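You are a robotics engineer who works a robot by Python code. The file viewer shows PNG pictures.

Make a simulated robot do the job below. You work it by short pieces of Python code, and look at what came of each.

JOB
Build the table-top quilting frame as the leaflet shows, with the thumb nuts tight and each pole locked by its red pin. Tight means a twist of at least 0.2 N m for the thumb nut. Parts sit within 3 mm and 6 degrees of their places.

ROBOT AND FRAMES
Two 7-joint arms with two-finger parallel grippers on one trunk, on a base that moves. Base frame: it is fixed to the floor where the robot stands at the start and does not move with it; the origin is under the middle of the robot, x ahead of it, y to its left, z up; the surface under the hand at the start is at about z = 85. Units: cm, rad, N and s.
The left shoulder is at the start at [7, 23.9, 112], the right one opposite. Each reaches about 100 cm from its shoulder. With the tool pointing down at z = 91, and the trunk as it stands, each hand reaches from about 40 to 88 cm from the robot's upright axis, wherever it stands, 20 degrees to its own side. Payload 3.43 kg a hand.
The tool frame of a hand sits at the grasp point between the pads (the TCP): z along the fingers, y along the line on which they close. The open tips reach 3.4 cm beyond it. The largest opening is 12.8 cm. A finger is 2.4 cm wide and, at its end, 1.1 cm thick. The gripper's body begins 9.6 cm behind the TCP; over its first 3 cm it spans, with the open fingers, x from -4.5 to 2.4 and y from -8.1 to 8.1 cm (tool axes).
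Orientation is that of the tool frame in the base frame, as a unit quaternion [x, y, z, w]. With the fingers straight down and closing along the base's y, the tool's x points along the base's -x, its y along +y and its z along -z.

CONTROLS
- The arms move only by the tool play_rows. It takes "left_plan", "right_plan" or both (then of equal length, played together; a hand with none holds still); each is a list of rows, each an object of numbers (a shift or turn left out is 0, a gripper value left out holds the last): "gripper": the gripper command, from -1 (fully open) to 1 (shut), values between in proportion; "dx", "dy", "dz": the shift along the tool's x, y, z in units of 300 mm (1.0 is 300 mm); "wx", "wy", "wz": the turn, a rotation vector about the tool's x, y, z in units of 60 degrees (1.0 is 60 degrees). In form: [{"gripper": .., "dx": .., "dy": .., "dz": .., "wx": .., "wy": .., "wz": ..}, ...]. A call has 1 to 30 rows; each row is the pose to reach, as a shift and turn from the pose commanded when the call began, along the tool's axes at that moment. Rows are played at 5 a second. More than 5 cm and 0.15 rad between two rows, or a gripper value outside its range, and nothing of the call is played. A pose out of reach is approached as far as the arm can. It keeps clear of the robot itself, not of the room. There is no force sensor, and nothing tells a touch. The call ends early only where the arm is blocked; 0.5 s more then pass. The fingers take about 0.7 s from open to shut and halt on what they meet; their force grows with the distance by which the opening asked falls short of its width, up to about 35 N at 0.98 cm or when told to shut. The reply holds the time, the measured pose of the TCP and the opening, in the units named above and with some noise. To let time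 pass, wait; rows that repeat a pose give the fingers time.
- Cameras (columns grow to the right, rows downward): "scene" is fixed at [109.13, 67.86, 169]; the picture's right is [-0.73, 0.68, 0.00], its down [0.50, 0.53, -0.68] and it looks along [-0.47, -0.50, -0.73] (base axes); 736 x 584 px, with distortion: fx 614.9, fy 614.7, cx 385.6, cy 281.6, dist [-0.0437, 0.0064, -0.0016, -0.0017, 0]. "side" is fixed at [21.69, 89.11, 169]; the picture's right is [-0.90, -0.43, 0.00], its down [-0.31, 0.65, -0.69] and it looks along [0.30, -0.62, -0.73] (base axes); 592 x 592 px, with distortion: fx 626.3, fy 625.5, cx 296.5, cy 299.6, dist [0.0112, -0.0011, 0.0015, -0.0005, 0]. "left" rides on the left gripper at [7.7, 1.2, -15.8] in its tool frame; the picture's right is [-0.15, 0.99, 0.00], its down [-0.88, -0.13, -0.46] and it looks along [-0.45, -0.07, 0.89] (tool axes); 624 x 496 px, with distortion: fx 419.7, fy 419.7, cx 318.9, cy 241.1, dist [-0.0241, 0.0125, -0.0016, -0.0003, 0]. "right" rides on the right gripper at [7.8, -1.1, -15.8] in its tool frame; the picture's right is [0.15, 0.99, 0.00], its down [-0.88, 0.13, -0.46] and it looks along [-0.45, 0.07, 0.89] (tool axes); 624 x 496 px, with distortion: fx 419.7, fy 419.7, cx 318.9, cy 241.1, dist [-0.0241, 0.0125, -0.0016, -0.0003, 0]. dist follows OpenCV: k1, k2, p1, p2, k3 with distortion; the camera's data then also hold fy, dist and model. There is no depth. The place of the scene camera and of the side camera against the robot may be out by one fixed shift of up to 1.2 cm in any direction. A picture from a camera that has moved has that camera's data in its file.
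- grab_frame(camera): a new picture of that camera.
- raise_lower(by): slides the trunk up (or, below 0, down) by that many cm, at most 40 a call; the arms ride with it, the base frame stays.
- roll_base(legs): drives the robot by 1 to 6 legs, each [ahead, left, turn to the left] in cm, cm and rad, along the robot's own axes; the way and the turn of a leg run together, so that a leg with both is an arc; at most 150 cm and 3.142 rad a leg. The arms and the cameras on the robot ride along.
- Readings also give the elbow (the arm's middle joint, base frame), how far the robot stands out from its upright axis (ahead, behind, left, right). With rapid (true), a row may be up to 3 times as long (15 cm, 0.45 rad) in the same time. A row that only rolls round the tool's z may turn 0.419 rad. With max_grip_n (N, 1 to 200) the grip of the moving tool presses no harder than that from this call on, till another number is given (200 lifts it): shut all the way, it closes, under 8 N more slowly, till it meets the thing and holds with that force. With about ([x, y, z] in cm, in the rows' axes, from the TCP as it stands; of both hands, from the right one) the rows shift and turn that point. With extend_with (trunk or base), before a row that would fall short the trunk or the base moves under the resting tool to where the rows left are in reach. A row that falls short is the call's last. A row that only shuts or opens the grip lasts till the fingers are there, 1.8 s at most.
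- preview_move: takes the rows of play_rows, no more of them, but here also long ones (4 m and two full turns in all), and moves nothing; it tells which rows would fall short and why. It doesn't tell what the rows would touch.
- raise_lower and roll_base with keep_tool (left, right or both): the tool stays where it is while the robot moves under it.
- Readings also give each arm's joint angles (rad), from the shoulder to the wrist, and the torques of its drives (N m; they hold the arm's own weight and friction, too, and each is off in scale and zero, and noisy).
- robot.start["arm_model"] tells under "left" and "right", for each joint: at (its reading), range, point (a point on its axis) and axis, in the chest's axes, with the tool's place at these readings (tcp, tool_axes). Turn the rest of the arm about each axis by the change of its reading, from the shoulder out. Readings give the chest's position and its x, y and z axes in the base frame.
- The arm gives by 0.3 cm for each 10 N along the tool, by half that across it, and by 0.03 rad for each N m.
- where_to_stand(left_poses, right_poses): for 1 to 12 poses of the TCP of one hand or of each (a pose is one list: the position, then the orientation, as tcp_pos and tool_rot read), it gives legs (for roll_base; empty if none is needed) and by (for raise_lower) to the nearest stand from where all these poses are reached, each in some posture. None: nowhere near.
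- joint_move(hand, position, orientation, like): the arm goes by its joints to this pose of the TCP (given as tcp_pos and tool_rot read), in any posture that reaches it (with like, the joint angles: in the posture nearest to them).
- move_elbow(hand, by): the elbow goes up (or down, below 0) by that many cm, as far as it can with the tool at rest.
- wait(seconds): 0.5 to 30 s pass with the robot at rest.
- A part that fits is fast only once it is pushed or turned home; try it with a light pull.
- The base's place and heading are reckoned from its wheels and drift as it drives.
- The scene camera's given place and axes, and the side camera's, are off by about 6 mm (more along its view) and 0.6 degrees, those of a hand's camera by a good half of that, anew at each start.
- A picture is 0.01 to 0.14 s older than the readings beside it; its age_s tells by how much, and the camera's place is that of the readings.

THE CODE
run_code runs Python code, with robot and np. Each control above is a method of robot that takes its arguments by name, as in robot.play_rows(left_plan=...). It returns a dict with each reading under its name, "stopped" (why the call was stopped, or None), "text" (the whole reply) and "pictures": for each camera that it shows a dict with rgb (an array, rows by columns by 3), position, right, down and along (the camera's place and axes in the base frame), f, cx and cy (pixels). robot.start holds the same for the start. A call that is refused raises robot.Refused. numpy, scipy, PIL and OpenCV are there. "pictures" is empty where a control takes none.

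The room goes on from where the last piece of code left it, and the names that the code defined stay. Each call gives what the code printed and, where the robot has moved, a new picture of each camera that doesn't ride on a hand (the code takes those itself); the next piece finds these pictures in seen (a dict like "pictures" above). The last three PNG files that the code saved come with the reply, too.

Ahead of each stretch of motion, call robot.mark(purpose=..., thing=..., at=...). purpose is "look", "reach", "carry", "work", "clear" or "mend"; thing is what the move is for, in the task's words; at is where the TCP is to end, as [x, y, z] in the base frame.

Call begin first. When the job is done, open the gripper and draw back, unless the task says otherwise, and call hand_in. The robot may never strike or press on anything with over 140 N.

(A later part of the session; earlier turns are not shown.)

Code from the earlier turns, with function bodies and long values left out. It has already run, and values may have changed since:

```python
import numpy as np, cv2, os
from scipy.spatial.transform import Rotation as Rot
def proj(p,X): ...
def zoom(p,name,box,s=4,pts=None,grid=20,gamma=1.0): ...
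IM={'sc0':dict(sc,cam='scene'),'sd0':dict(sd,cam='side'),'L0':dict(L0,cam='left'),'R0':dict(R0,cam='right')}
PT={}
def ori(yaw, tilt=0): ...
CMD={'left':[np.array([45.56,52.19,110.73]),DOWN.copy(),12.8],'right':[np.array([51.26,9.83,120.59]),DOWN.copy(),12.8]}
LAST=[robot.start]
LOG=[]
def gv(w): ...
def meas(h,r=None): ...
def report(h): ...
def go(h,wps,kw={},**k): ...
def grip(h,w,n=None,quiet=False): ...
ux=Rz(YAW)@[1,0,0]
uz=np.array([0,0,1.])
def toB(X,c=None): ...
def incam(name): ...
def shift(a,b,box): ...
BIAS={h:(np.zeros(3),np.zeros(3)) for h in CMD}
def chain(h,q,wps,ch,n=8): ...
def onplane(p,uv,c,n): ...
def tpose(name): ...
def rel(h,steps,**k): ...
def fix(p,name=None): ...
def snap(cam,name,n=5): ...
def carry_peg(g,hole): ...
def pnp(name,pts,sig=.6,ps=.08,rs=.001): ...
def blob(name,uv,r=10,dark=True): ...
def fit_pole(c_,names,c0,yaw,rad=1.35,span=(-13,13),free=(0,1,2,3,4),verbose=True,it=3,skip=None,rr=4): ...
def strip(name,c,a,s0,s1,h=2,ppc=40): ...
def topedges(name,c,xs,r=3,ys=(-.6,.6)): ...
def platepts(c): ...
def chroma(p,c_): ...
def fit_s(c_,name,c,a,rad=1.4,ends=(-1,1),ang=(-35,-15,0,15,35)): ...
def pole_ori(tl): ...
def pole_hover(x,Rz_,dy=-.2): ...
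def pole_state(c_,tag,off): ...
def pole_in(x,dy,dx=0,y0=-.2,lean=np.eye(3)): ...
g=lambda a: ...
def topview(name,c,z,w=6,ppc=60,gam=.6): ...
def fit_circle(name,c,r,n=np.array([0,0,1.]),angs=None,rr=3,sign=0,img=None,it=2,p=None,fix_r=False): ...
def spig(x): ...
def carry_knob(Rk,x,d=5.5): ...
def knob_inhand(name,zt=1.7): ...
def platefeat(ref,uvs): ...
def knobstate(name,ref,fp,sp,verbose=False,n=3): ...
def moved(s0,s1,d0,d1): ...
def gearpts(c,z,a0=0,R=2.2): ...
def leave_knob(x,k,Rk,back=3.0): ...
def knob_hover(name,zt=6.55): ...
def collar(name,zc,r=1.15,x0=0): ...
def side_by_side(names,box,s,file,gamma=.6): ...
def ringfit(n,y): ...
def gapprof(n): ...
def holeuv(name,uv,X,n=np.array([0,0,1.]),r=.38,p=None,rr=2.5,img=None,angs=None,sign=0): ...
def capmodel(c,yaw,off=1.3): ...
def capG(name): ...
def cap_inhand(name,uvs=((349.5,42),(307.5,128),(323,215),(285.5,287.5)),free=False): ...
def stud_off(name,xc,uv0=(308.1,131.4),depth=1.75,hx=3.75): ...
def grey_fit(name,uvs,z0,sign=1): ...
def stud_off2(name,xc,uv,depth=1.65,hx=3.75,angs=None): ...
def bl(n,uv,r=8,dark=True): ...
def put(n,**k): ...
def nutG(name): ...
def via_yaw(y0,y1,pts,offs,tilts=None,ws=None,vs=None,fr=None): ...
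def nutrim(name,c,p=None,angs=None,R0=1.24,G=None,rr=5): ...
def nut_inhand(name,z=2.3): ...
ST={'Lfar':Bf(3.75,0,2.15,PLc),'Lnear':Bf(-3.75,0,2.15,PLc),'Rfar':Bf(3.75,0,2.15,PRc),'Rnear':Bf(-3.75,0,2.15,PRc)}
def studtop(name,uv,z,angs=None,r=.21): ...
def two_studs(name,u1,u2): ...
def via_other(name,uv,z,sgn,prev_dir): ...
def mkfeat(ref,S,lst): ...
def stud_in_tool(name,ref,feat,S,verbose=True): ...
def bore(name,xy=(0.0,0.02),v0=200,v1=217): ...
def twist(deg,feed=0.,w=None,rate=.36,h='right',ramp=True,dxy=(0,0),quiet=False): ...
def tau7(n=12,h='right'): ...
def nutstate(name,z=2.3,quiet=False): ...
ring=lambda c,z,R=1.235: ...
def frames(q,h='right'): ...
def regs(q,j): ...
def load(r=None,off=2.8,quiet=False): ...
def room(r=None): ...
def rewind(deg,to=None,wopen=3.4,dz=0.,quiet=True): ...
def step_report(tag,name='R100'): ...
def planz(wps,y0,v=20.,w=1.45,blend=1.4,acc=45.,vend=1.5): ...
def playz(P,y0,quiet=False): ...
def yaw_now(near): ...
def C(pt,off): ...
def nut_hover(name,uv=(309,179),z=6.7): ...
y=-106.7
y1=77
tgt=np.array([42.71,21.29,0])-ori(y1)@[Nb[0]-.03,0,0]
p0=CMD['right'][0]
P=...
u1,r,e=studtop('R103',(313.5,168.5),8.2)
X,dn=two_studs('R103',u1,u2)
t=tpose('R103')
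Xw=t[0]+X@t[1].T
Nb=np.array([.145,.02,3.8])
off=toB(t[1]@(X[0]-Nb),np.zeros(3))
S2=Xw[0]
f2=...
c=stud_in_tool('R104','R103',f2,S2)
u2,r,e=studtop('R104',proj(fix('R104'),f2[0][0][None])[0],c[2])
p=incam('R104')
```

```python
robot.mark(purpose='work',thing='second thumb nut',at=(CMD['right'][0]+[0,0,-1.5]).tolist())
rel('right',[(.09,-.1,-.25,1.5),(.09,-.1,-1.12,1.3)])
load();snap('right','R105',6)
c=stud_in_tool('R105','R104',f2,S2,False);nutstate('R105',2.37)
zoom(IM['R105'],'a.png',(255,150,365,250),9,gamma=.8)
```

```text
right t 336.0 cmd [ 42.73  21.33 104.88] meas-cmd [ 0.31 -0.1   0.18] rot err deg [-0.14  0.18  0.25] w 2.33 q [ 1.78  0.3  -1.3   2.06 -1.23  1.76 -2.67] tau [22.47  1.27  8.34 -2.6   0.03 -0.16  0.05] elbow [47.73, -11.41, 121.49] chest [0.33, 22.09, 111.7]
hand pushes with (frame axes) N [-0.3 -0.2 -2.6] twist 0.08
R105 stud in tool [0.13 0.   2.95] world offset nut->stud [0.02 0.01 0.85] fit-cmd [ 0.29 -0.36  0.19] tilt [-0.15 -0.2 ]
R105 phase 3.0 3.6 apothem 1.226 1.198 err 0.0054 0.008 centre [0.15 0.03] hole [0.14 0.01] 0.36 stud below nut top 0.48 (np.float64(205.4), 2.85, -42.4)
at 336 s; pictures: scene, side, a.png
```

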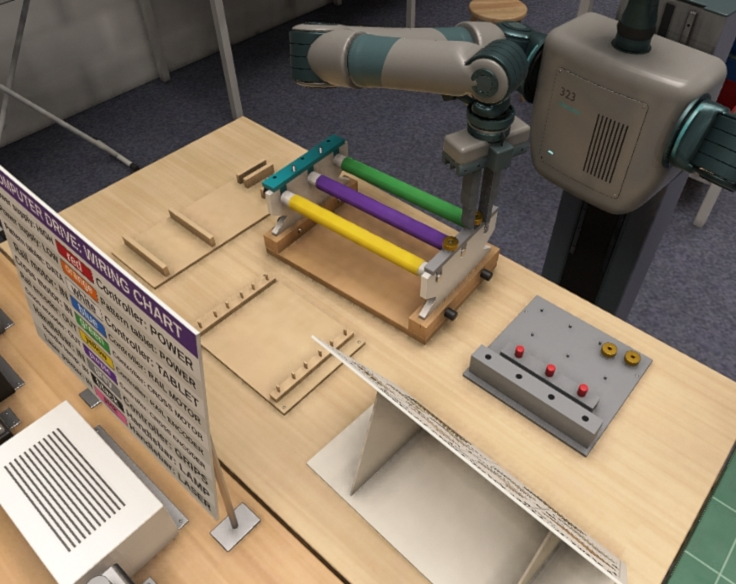

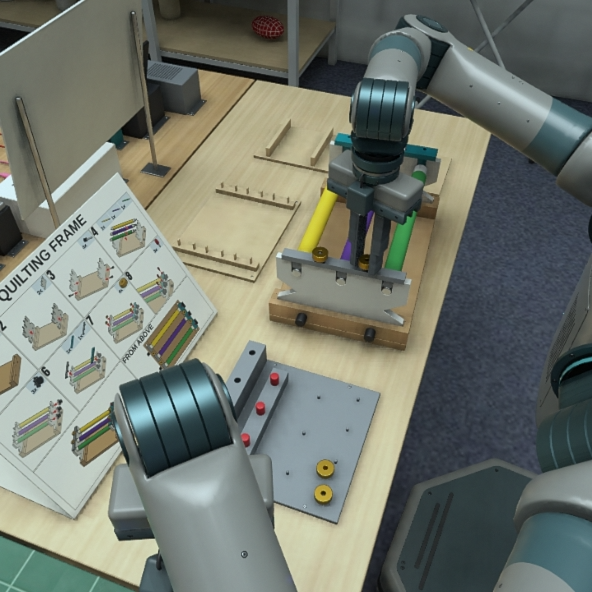

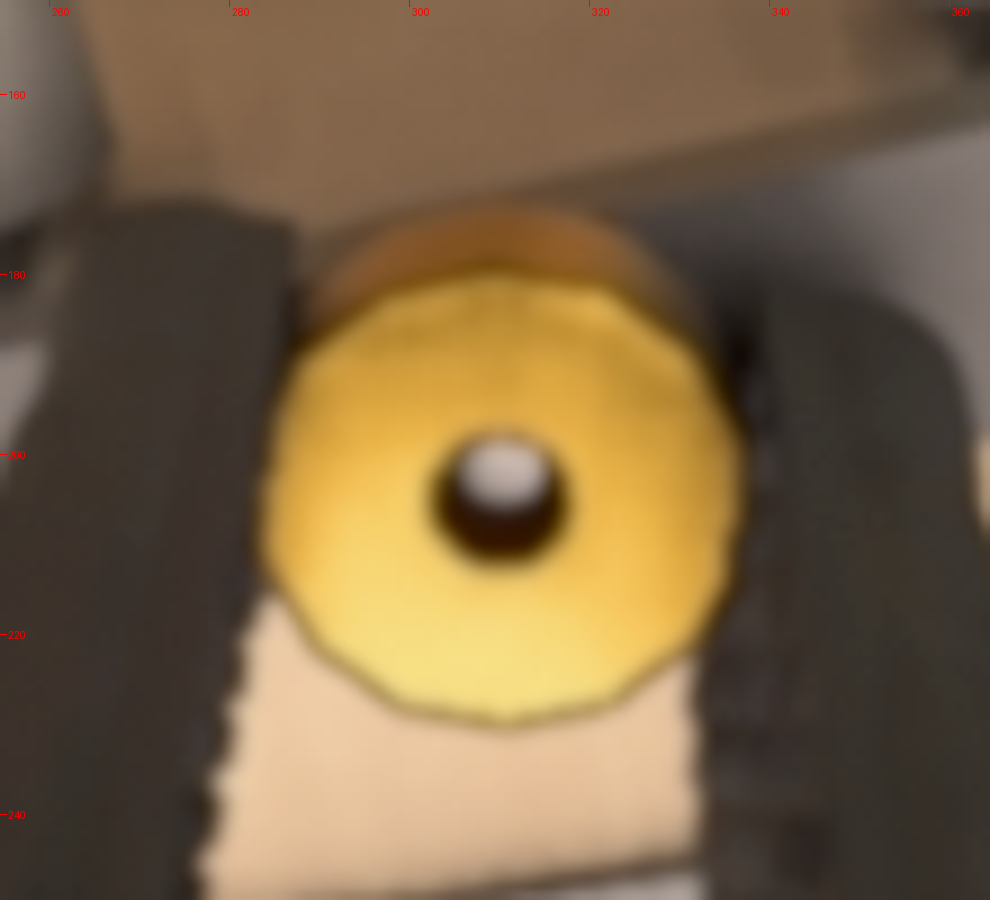

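```python
def twist(deg,feed=0.,w=None,rate=.4,h='right',ramp=True,dxy=(0,0),quiet=False,ecc=0.):
    p0,R0,w0=CMD[h];w=w0 if w is None else w;a=np.radians(abs(deg))
    n=max(1,int(np.ceil(a/rate+(1 if ramp and a>rate else 0))))
    st=np.ones(n)
    if ramp and n>2:st[0]=st[-1]=.5
    fr=np.cumsum(st)/st.sum();g=gv(w);dl=R0.T@np.array([dxy[0],dxy[1],0.])+np.array([0,0,feed]);e=np.array([ecc,0,0])
    D=[f*dl+e-Rot.from_rotvec([0,0,np.radians(f*deg)]).apply(e) for f in fr]
    RW=[dict(gripper=g,dx=float(d[0]/30),dy=float(d[1]/30),dz=float(d[2]/30),wz=float(f*deg/60)) for f,d in zip(fr,D)]
    pv=robot.preview_move(**{h+'_plan':RW})
    if 'every row is in reach' not in pv['text']:raise RuntimeError(pv['text'])
    r=robot.play_rows(**{h+'_plan':RW});LAST[0]=r
    CMD[h]=[p0+R0@D[-1],R0@Rot.from_rotvec([0,0,np.radians(deg)]).as_matrix(),w]
    LOG.append(({h_:list(CMD[h_]) for h_ in CMD},{k_:v_ for k_,v_ in r.items() if k_!='pictures'}))
    if r['stopped']:print('STOPPED',r['stopped']);print(r['text']);raise RuntimeError('stopped')
    if not quiet:report(h)
    return r
def step_report(tag,name='R100',z=2.37):
    f,tw=load(quiet=True);p,R=meas('right');er=np.degrees(Rot.from_matrix(R@CMD['right'][1].T).as_rotvec())[2]
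    snap('right',name,4);ph,hh,dep=nutstate(name,z,quiet=True)
    print(tag,'f',f.round(1),'twist',round(tw,2),'yaw lag',round(er,2),'w',LAST[0]['right_width'],'phase',ph,'hole',hh[:2],'depth',round(dep,2),'q7',LAST[0]['right_joint angles'][6]);return dict(f=f,tw=tw,ph=ph,h=hh,dep=dep,w=LAST[0]['right_width'])
def rundown(ecc,n=4,z_first=.07,drift=(0,0)):
    ax=CMD['right'][0]+CMD['right'][1]@[ecc,0,0];z=ax[2]+z_first
    for k in range(n):
        twist(315,.06 if k==0 else .08,ecc=ecc,quiet=True,dxy=drift);s=step_report('stroke %d'%(k+1))
        if s['tw']>.2 or s['dep']<.0 or np.linalg.norm(s['f'][:2])>9:return ax,s,False
        z-=.088 if k<2 else .06
        rewind(315,to=np.r_[ax[:2],z]);grip('right',0,quiet=True);s=step_report('  regrip');ecc=float(np.clip(s['h'][0],-.2,.2))
        ax=CMD['right'][0]+CMD['right'][1]@[ecc,0,0]
    return ax,s,True
ax,s,ok=rundown(.14,drift=-.04*ux[:2]);print(ax,ok)
```

```text
stroke 1 f [-0.7 -0.4 -8.3] twist 0.1 yaw lag -0.15 w 2.33 phase 3.3 hole [0.15 0.01] depth 0.36 q7 2.299
  regrip f [ 1.7 -0.1  0.3] twist 0.03 yaw lag 0.09 w 2.27 phase 9.9 hole [-0.01  0.01] depth 0.39 q7 -2.662
stroke 2 f [ 2.4 -1.7 -3.4] twist 0.07 yaw lag 0.1 w 2.27 phase 8.7 hole [-0.02  0.01] depth 0.29 q7 2.309
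  regrip f [ 0.6 -0.2  1.1] twist -0.02 yaw lag 0.09 w 2.32 phase -8.1 hole [-0.11  0.02] depth 0.27 q7 -2.66
stroke 3 f [ 1.9 -1.1 -4. ] twist -0.08 yaw lag 0.0 w 2.32 phase -8.1 hole [-0.12  0.01] depth 0.18 q7 2.33
  regrip f [-0.5 -0.6 -1.9] twist -0.03 yaw lag 0.09 w 2.33 phase -2.7 hole [0.05 0.02] depth 0.21 q7 -2.653
stroke 4 f [-0.5 -0.6 -4.1] twist -0.04 yaw lag -0.05 w 2.33 phase -1.8 hole [0.05 0.01] depth 0.08 q7 2.353
  regrip f [1.3 0.  0.4] twist -0.07 yaw lag 0.09 w 2.32 phase 2.5 hole [-0.14  0.02] depth 0.1 q7 -2.651
[ 42.75  21.41 104.65] True
at 371 s; pictures: scene, side
```

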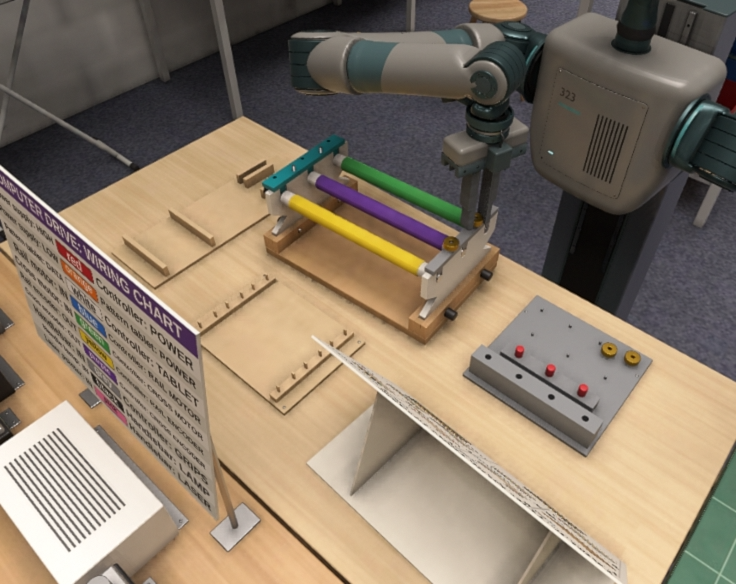

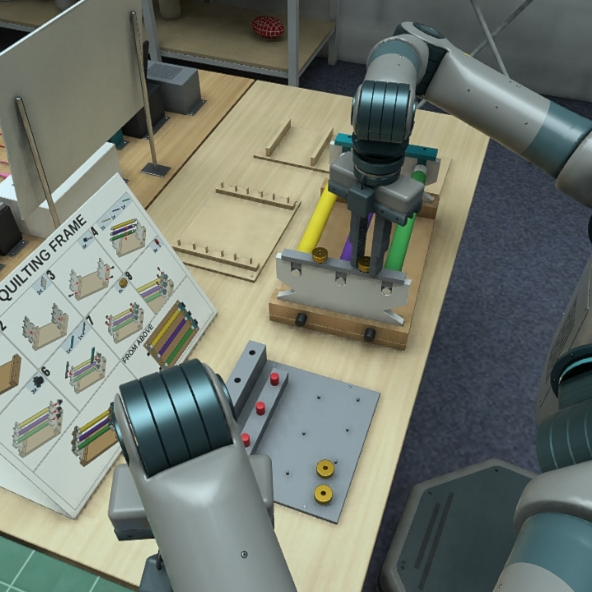

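```python
ecc=float(s['h'][0]);ph0=s['ph']
twist(250,.04,ecc=ecc,quiet=True);tot=250;s=step_report(tot)
for i in range(5):
    slip=(ph0-s['ph']+4)%25.714-4
    if s['tw']>.45 or slip>5 or s['w']>2.42:break
    twist(20,0,ecc=ecc,quiet=True,ramp=False,rate=.2);tot+=20;s=step_report(tot)
print(room())
```

```text
250 f [ 3.5 -0.  -2.8] twist 0.37 yaw lag 0.34 w 2.32 phase 3.2 hole [-0.14  0.01] depth 0.05 q7 1.408
270 f [ 5.   0.3 -2.3] twist 0.4 yaw lag 0.37 w 2.32 phase 3.7 hole [-0.15  0.01] depth 0.02 q7 1.712
290 f [ 2.1  0.4 -1. ] twist 0.49 yaw lag 0.73 w 2.32 phase 3.7 hole [-0.16  0.01] depth 0.01 q7 2.007
[  99.98 -310.03]
at 375 s; pictures: scene, side
```

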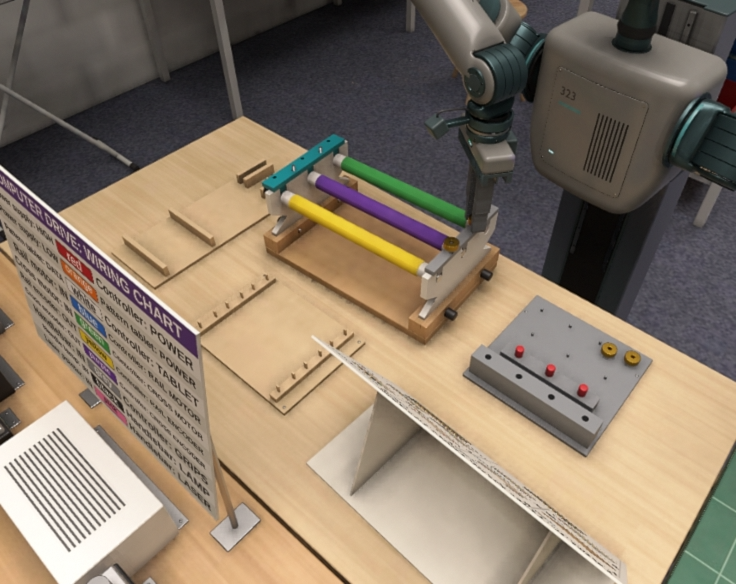

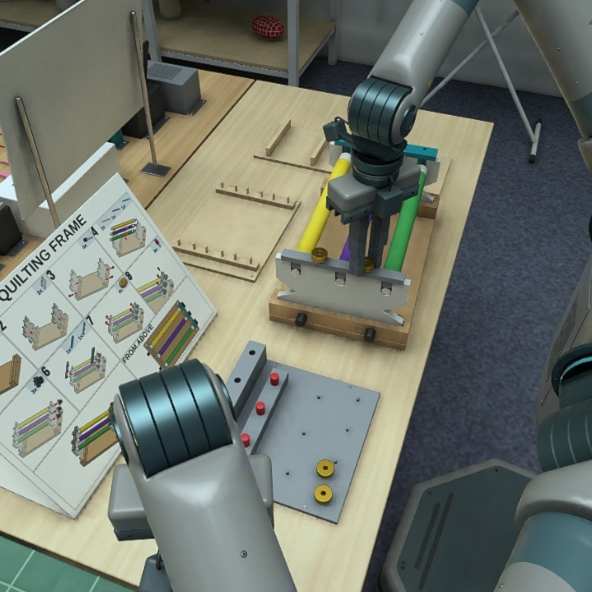

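```python
y=yaw_now(-213);print(y)
robot.mark(purpose='clear',thing='second thumb nut',at=(CMD['right'][0]+[0,0,3]).tolist())
grip('right',3.5,quiet=True)
BIAS['right']=(np.array([.35,-.48,0]),np.zeros(3));p0=CMD['right'][0];n=PT['n3'];yN=-106.7
P=planz([(p0+[0,0,3],y+8,3.6,10),(np.array([40.5,34,106.]),y+(yN-y)*.45,3.6),(C(n+[0,-1.5,10.5],2.3),yN-10,3.6),(C(n+[0,0,7],2.3),yN),(C(n+[0,0,4.5],2.3),yN,3.6,10)],y,w=.71)
print(len(P),np.abs(np.diff(P[:,3])).max())
robot.mark(purpose='reach',thing='third thumb nut',at=(n+[0,0,2.3]).tolist())
playz(P,y)
snap('right','R106',6)
zoom(IM['R106'],'a.png',(0,0,624,496),2,gamma=.8)
snap('side','D94',8);snap('scene','S94',8);zoom(IM['S94'],'b.png',(410,195,510,295),9)
c,c2,ph=nut_hover('R106',z=6.8)
print('base',shift('S60','S94',(400,310,450,345)))
```

```text
-212.99999999999997
17 8.040268129894542
right t 380.3 cmd [37.03 48.41 93.65] meas-cmd [ 0.24 -0.49  0.02] rot err deg [0.12 0.23 0.12] w 3.53 q [ 1.99 -0.35 -1.76  1.61 -1.17  1.24  0.57] tau [20.33  8.65  8.79 -4.61  0.07 -0.09 -0.1 ] elbow [43.34, 15.68, 126.8] chest [0.38, 22.24, 111.5]
R106 centre [-0.03 -0.12  6.8 ] apothem 1.222 phase -10.0 0.0072 scaled [-0.01 -0.12  6.76]
base (array([0.12, 0.12]), 0.986)
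at 380 s; pictures: scene, side, a.png, b.png
```

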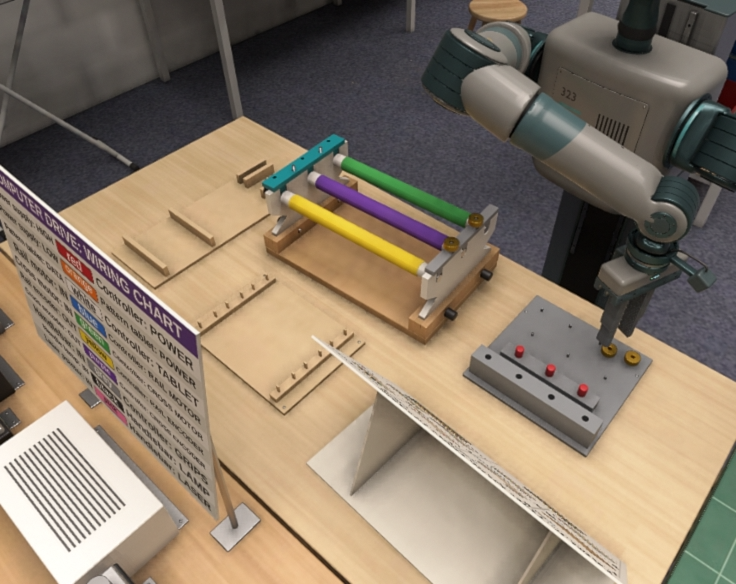

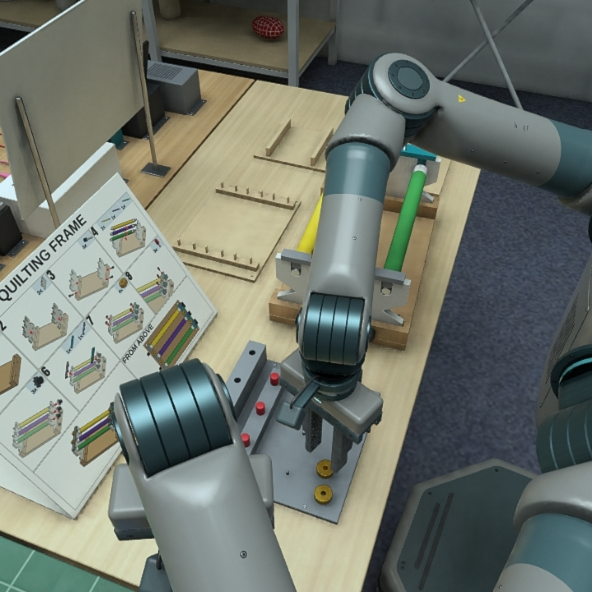

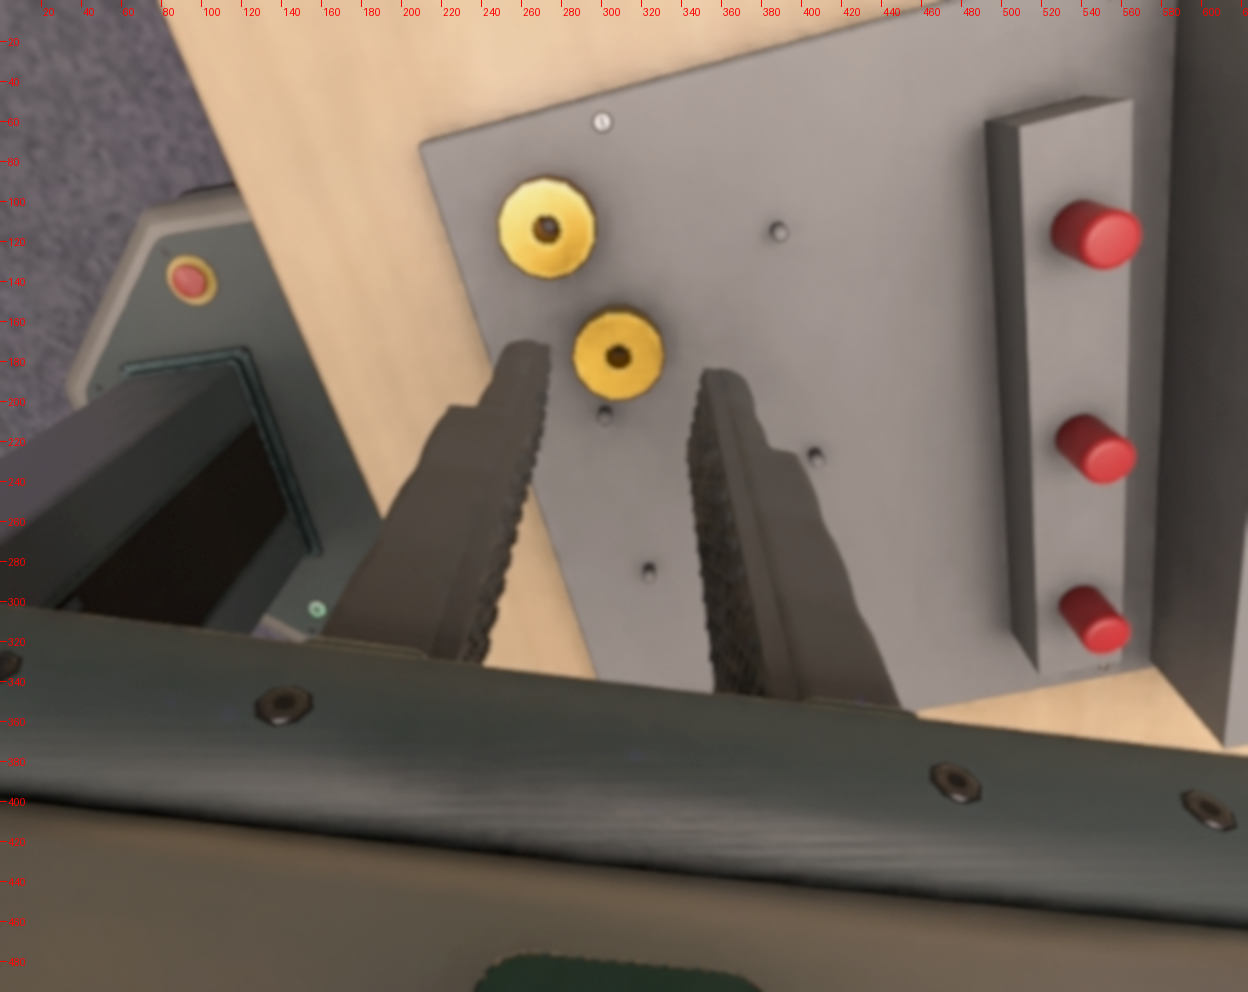

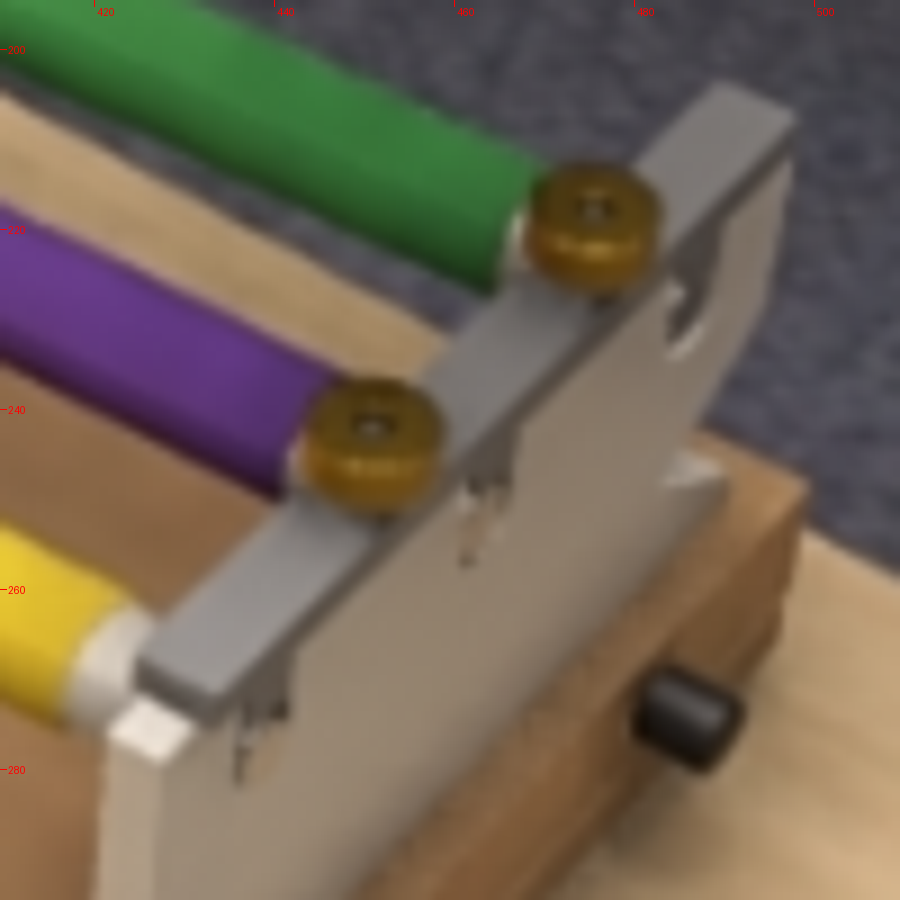

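```python
p0,R0,_=CMD['right'];d=R0@np.array([.02,-.12,4.41])
go('right',[(p0+d*.55,None,3.4,8),(p0+d,None,3.3,5)],blend=.5,kw=dict(quiet=True))
grip('right',0)
snap('right','R107',6);nc=nut_inhand('R107',2.37);nutstate('R107',2.37)
q=np.array(LAST[0]['right_joint angles']);ch=np.array([.4,22.2,111.5])
chain('right',q,[('h',CMD['right'][0],ori(-106.7)),('up',np.array([38,44,108.]),ori(-80)),('m',np.array([44,15,111.]),ori(-25)),('o',ST['Rfar']+[0,0,8.2],ori(28)),('d',ST['Rfar']+[0,0,3],ori(28))],ch)
for n_ in ('S79','S94'):print(n_,shift('S79',n_,(258,135,348,200)),shift('D79','D94',(400,140,442,170)))
```

```text
right t 382.5 cmd [36.92 48.46 89.24] meas-cmd [ 0.29 -0.28 -0.01] rot err deg [0.05 0.32 0.12] w 2.31 q [ 1.93 -0.37 -1.82  1.61 -1.23  1.19  0.6 ] tau [20.67  7.85  8.8  -4.61 -0.02 -0.15 -0.07] elbow [43.56, 16.63, 124.48] chest [0.38, 22.26, 111.5]
R107 rim centre [-0.12  0.03  2.37] apothem 1.23 phase 11.0 err 0.0057 | hole [-0.12  0.03  2.37] 0.372 | scaled [-0.06  0.02  2.22] [-0.06  0.02  2.22]
R107 phase 10.5 11.1 apothem 1.228 1.229 err 0.007 0.006 centre [-0.12  0.03] hole [-0.1   0.02] 0.379 stud below nut top 1.33 (np.float64(203.6), 3.7, -8.8)
Traceback (most recent call last):
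  File "code169", line 6, in <module>
    chain('right',q,[('h',CMD['right'][0],ori(-106.7)),('up',np.array([38,44,108.]),ori(-80)),('m',np.array([44,15,111.]),ori(-25)),('o',ST['Rfar']+[0,0,8.2],ori(28)),('d',ST['Rfar']+[0,0,3],ori(28))],ch)
    ~~~~~^^^^^^^^^^^^^^^^^^^^^^^^^^^^^^^^^^^^^^^^^^^^^^^^^^^^^^^^^^^^^^^^^^^^^^^^^^^^^^^^^^^^^^^^^^^^^^^^^^^^^^^^^^^^^^^^^^^^^^^^^^^^^^^^^^^^^^^^^^^^^^^^^^^^^^^^^^^^^^^^^^^^^^^^^^^^^^^^^^^^^^^^^^^^^^^^^^^
  File "code28", line 12, in chain
    else: q,worst=ik(h,p,R,q,ch)
                  ~~^^^^^^^^^^^^
  File "code8", line 15, in ik
    lo,hi=np.array(AM[h]['range']).T
                   ~~^^^
KeyError: 'right'
at 383 s; pictures: scene, side
```

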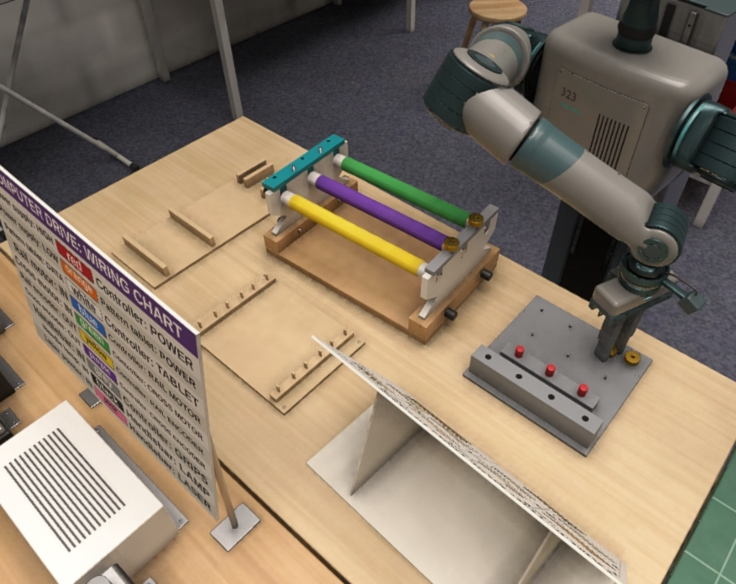

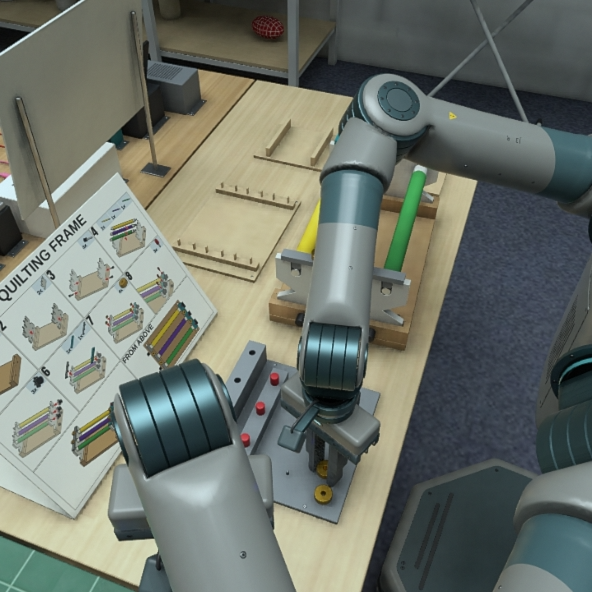

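```python
AM=robot.start['arm_model']
chain('right',q,[('h',CMD['right'][0],ori(-106.7)),('up',np.array([38,44,108.]),ori(-80)),('m',np.array([44,15,111.]),ori(-25)),('o',ST['Rfar']+[0,0,8.2],ori(28)),('d',ST['Rfar']+[0,0,3],ori(28))],ch)
Nb=np.array([-.09,.02,3.8]);y=-106.7;y1=28
BIAS['right']=(np.array([.35,-.5,0]),np.zeros(3))
tgt=ST['Rfar']-BIAS['right'][0]-ori(y1)@[Nb[0],0,0]
p0=CMD['right'][0]
P=planz([(p0+[0,0,2.5],y,0,7),(np.array([38.5,43,107.]),y+(y1-y)*.22),(np.array([42,29,111.]),y+(y1-y)*.45),(np.r_[tgt[:2]+[-1.5,4],111.5],y+(y1-y)*.97),(np.r_[tgt[:2],111.3],y1),(np.r_[tgt[:2],110.2],y1,0,8)],y,w=.71)
print(len(P),np.abs(np.diff(P[:,3])).max())
robot.mark(purpose='carry',thing='third thumb nut',at=np.r_[tgt[:2],105.0].tolist())
playz(P,y);print(room())
snap('right','R108',6);nutstate('R108',2.33)
zoom(IM['R108'],'a.png',(0,0,624,496),2,gamma=.8,pts=proj(fix('R108'),np.array([ST['Rfar'],ST['Rnear']])))
zoom(IM['R108'],'b.png',(280,140,345,205),12,gamma=.9,grid=10)
```

```text
h        worst 0.00 [ 1.74 -0.36 -1.68  1.59 -1.41  1.41  0.65] elbow [ 45.  16. 118.] wrist [ 37.  48. 113.]
up       worst 0.00 [ 2.14 -0.22 -1.58  1.57 -1.    1.45  0.01] elbow [ 41.  10. 134.] wrist [ 38.  44. 132.]
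m        worst 0.00 [ 2.2   0.47 -1.67  2.02 -0.98  1.51 -1.2 ] elbow [ 39. -18. 135.] wrist [ 44.  15. 135.]
o        worst 0.00 [ 2.17  0.92 -1.83  1.74 -1.18  1.74 -2.82] elbow [ 31. -34. 127.] wrist [ 56. -12. 134.]
d        worst 0.00 [ 2.07  0.95 -1.81  1.81 -1.25  1.68 -2.79] elbow [ 31. -35. 124.] wrist [ 56. -12. 129.]
23 8.02053479943038
right t 388.4 cmd [ 55.62 -11.88 110.2 ] meas-cmd [ 0.58 -0.18  0.04] rot err deg [0.08 0.14 0.13] w 2.31 q [ 1.99  0.94 -1.56  1.75 -1.25  1.87 -2.77] tau [20.92 -6.9   9.33 -3.24  0.04 -0.09  0.  ] elbow [32.87, -34.54, 123.36] chest [0.42, 22.03, 111.72]
[339.99 -10.03]
R108 phase 7.7 10.2 apothem 1.259 1.212 err 0.0062 0.0062 centre [-0.12  0.03] hole [-0.12  0.02] 0.364 stud below nut top 0.93 (np.float64(207.3), 3.26, -47.8)
at 388 s; pictures: scene, side, a.png, b.png
```

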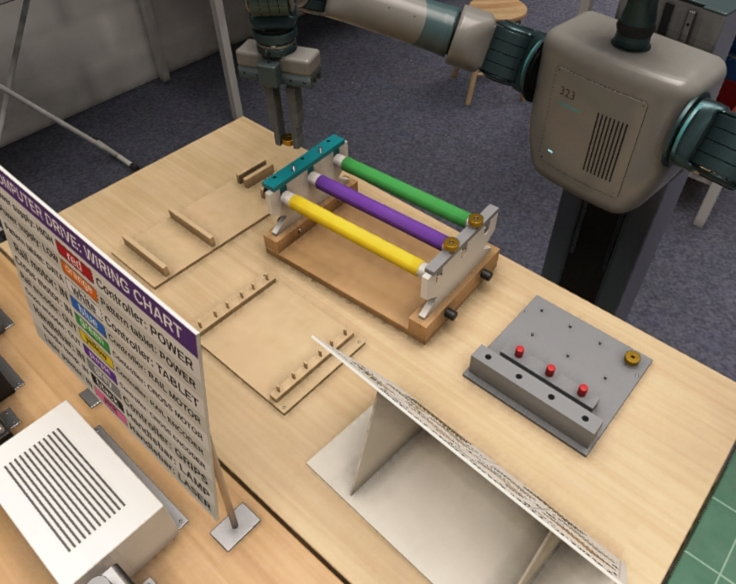

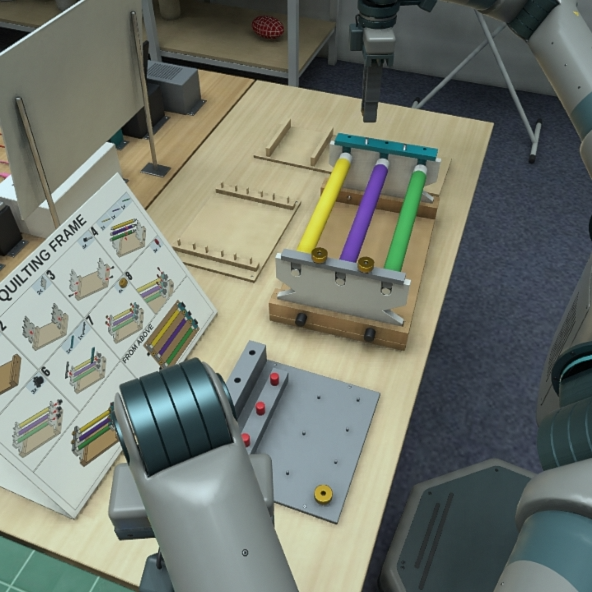

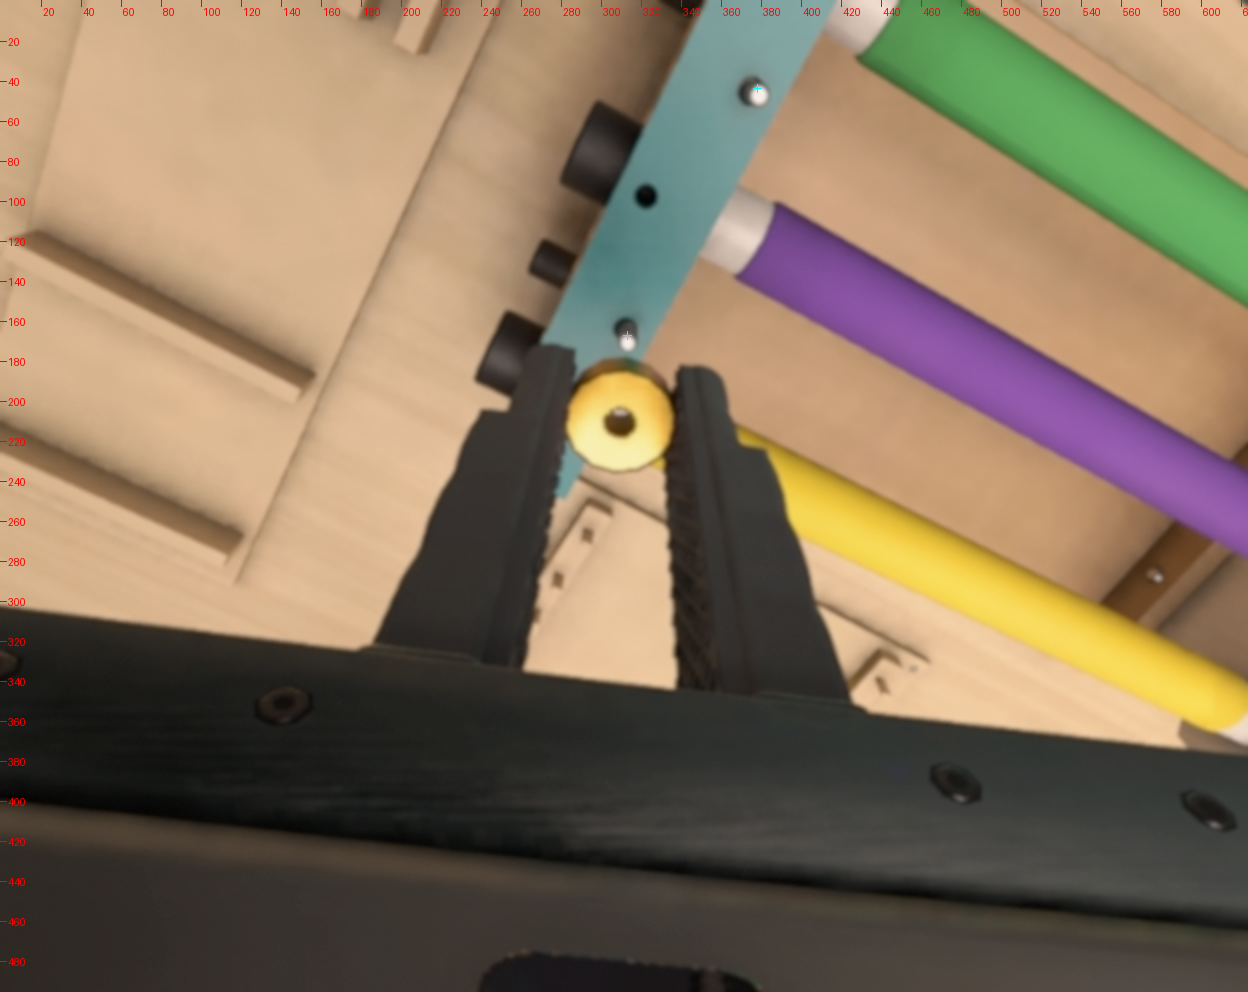

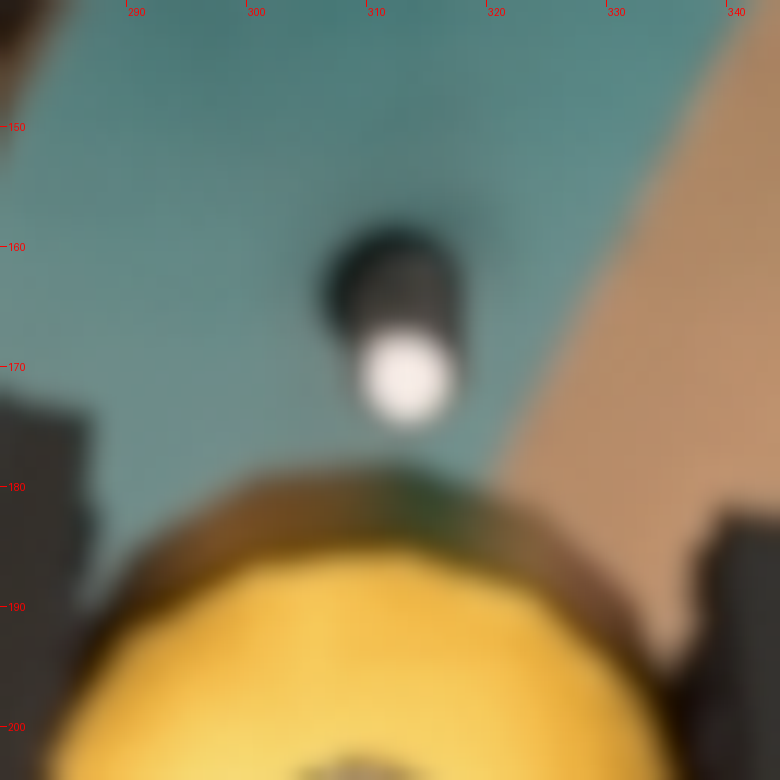

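```python
u1,r,e=studtop('R108',(313.3,170.7),8.2);print(u1,r,e)
u2,r,e=studtop('R108',(379,47),8.2);print(u2,r,e)
X,dn=two_studs('R108',u1,u2);t=tpose('R108');print(X,dn)
Xw=t[0]+X@t[1].T;print('dir',np.degrees(np.arctan2(*(Xw[0]-Xw[1])[1::-1])),'stud world',Xw[0])
Nb=np.array([-.11,.02,3.8]);off=toB(t[1]@(X[0]-Nb),np.zeros(3));print('world offset nut->stud',off)
S3=Xw[0]
f3=mkfeat('R108',S3,[(u2,0),((322.3,97.3),-1.1),((298,50),-3.6),((279.5,89),-3.6),((253,155),-3.6),((387,100),-4.2),((367,136),-4.2)])
assert np.abs(off[:2]).max()<.5 and abs(X[0][2]-8.15)<.4
dz=X[0][2]-3.9
rel('right',[(off[0],off[1],-2.2,6),(off[0],off[1],-dz,4)],kw=dict(quiet=True))
snap('right','R109',6)
c=stud_in_tool('R109','R108',f3,S3)
u2,r,e=studtop('R109',proj(fix('R109'),f3[0][0][None])[0],c[2]);p=incam('R109');print('via other stud',onplane(p,u2[None],np.array([0,0,c[2]+X[1][2]-X[0][2]]),uz)[0]+X[0]-X[1])
zoom(IM['R109'],'a.png',(200,0,500,260),3.5,gamma=.8)
```

```text
[313.38 170.88] 0.203 0.006
[379.03  47.12] 0.21 0.005
[[-0.04  0.13  8.24]
 [ 7.06  2.55  8.27]] [-0. -0.  1.]
dir 9.29058992284534 stud world [ 56.18 -12.24 102.17]
world offset nut->stud [-0.12  0.1  -4.44]
reloc R109 7 pts; corr [-0.09  0.07 -0.06] [-0.04 -0.   -0.05] res [[-0.1, -0.2], [0.1, -0.3], [0.0, 0.5], [0.2, 0.2], [-0.2, 1.0], [0.3, -0.1], [-0.5, -0.1]]
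R109 stud in tool [-0.39 -0.06  4.01] world offset nut->stud [ 0.29  0.01 -0.21] fit-cmd [ 0.32 -0.58  0.31] tilt [-0.05  0.2 ]
via other stud [-0.4  -0.05  4.01]
at 390 s; pictures: scene, side, a.png
```

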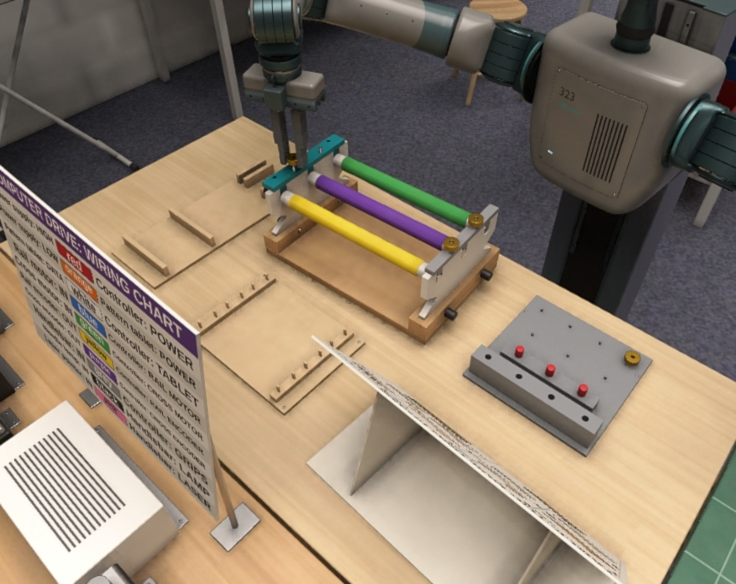

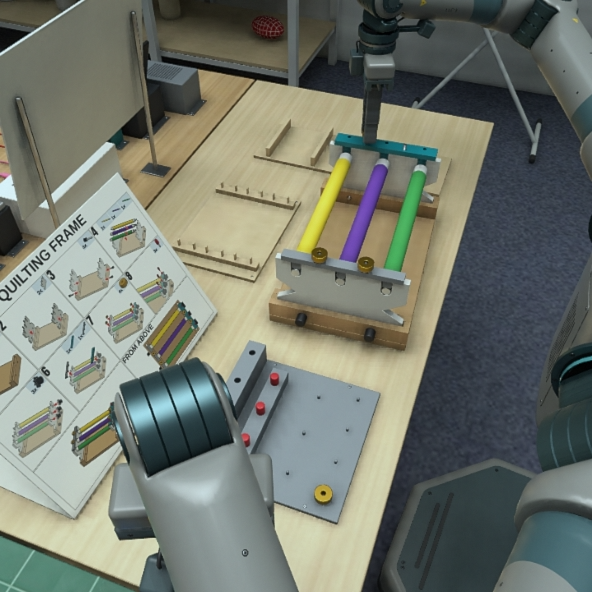

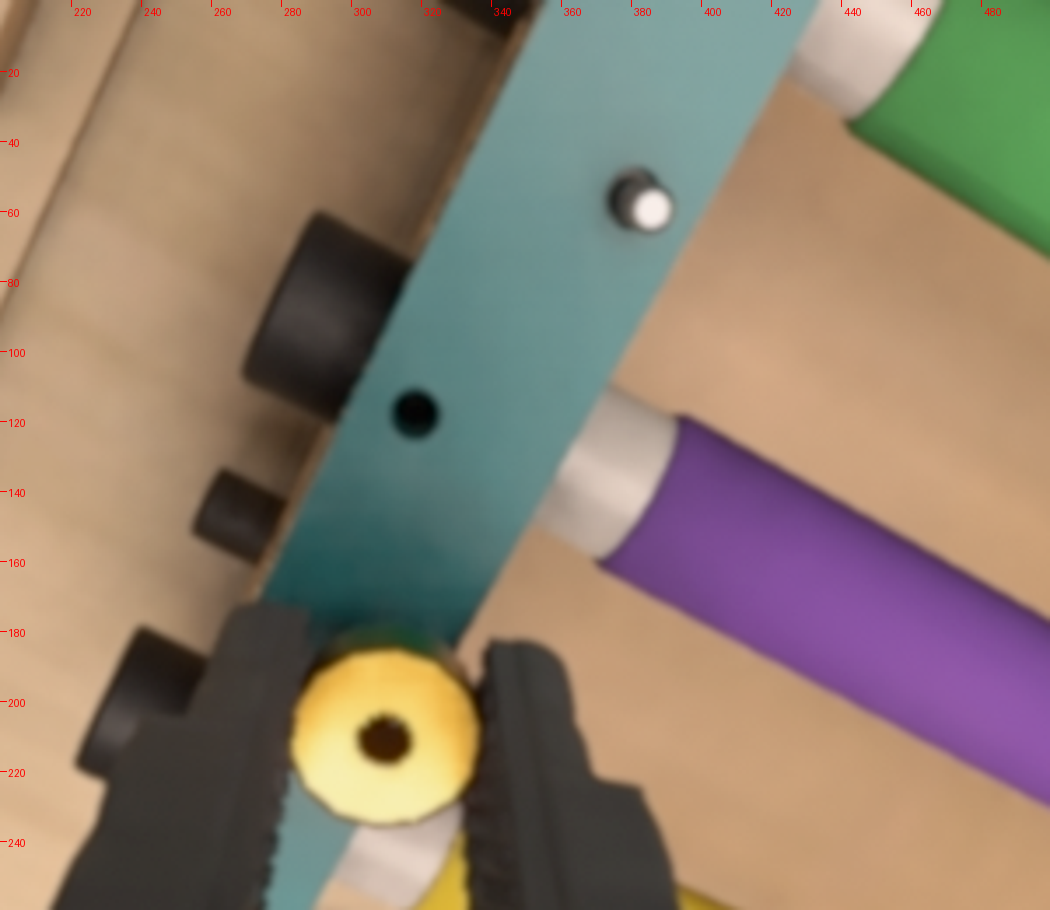

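```python
robot.mark(purpose='work',thing='third thumb nut',at=(CMD['right'][0]+[0,0,-1.5]).tolist())
rel('right',[(.27,.01,-.2,1.5)],kw=dict(quiet=True))
snap('right','R110',6);c=stud_in_tool('R110','R109',f3,S3,False);t=tpose('R110');off=toB(t[1]@(c-Nb),np.zeros(3))
assert np.abs(off[:2]).max()<.16
k=.7
rel('right',[(k*off[0],k*off[1],-.15,1.5),(k*off[0],k*off[1],-(c[2]-2.84),1.3)])
load();snap('right','R111',6)
c=stud_in_tool('R111','R110',f3,S3,False);nutstate('R111',2.33)
zoom(IM['R111'],'a.png',(255,150,365,250),9,gamma=.8)
```

```text
R110 stud in tool [-0.06 -0.08  3.7 ] world offset nut->stud [-0.01 -0.11  0.1 ] fit-cmd [ 0.35 -0.46  0.21] tilt [-0.19  0.16]
right t 391.8 cmd [ 55.75 -11.83 104.8 ] meas-cmd [ 0.3  -0.17 -0.  ] rot err deg [0.08 0.14 0.13] w 2.31 q [ 1.93  0.97 -1.6   1.83 -1.3   1.77 -2.75] tau [20.14 -6.1   8.87 -2.79  0.28  0.05  0.01] elbow [32.61, -35.43, 121.01] chest [0.42, 22.03, 111.53]
hand pushes with (frame axes) N [-1.3  0.3 -1.7] twist 0.04
R111 stud in tool [-0.09  0.03  2.93] world offset nut->stud [-0.02 -0.    0.87] fit-cmd [ 0.37 -0.48  0.3 ] tilt [-0.2   0.11]
R111 phase 9.8 11.1 apothem 1.247 1.224 err 0.0055 0.0044 centre [-0.12  0.03] hole [-0.12  0.03] 0.364 stud below nut top 0.46 (np.float64(211.0), 2.79, -52.7)
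at 392 s; pictures: scene, side, a.png
```

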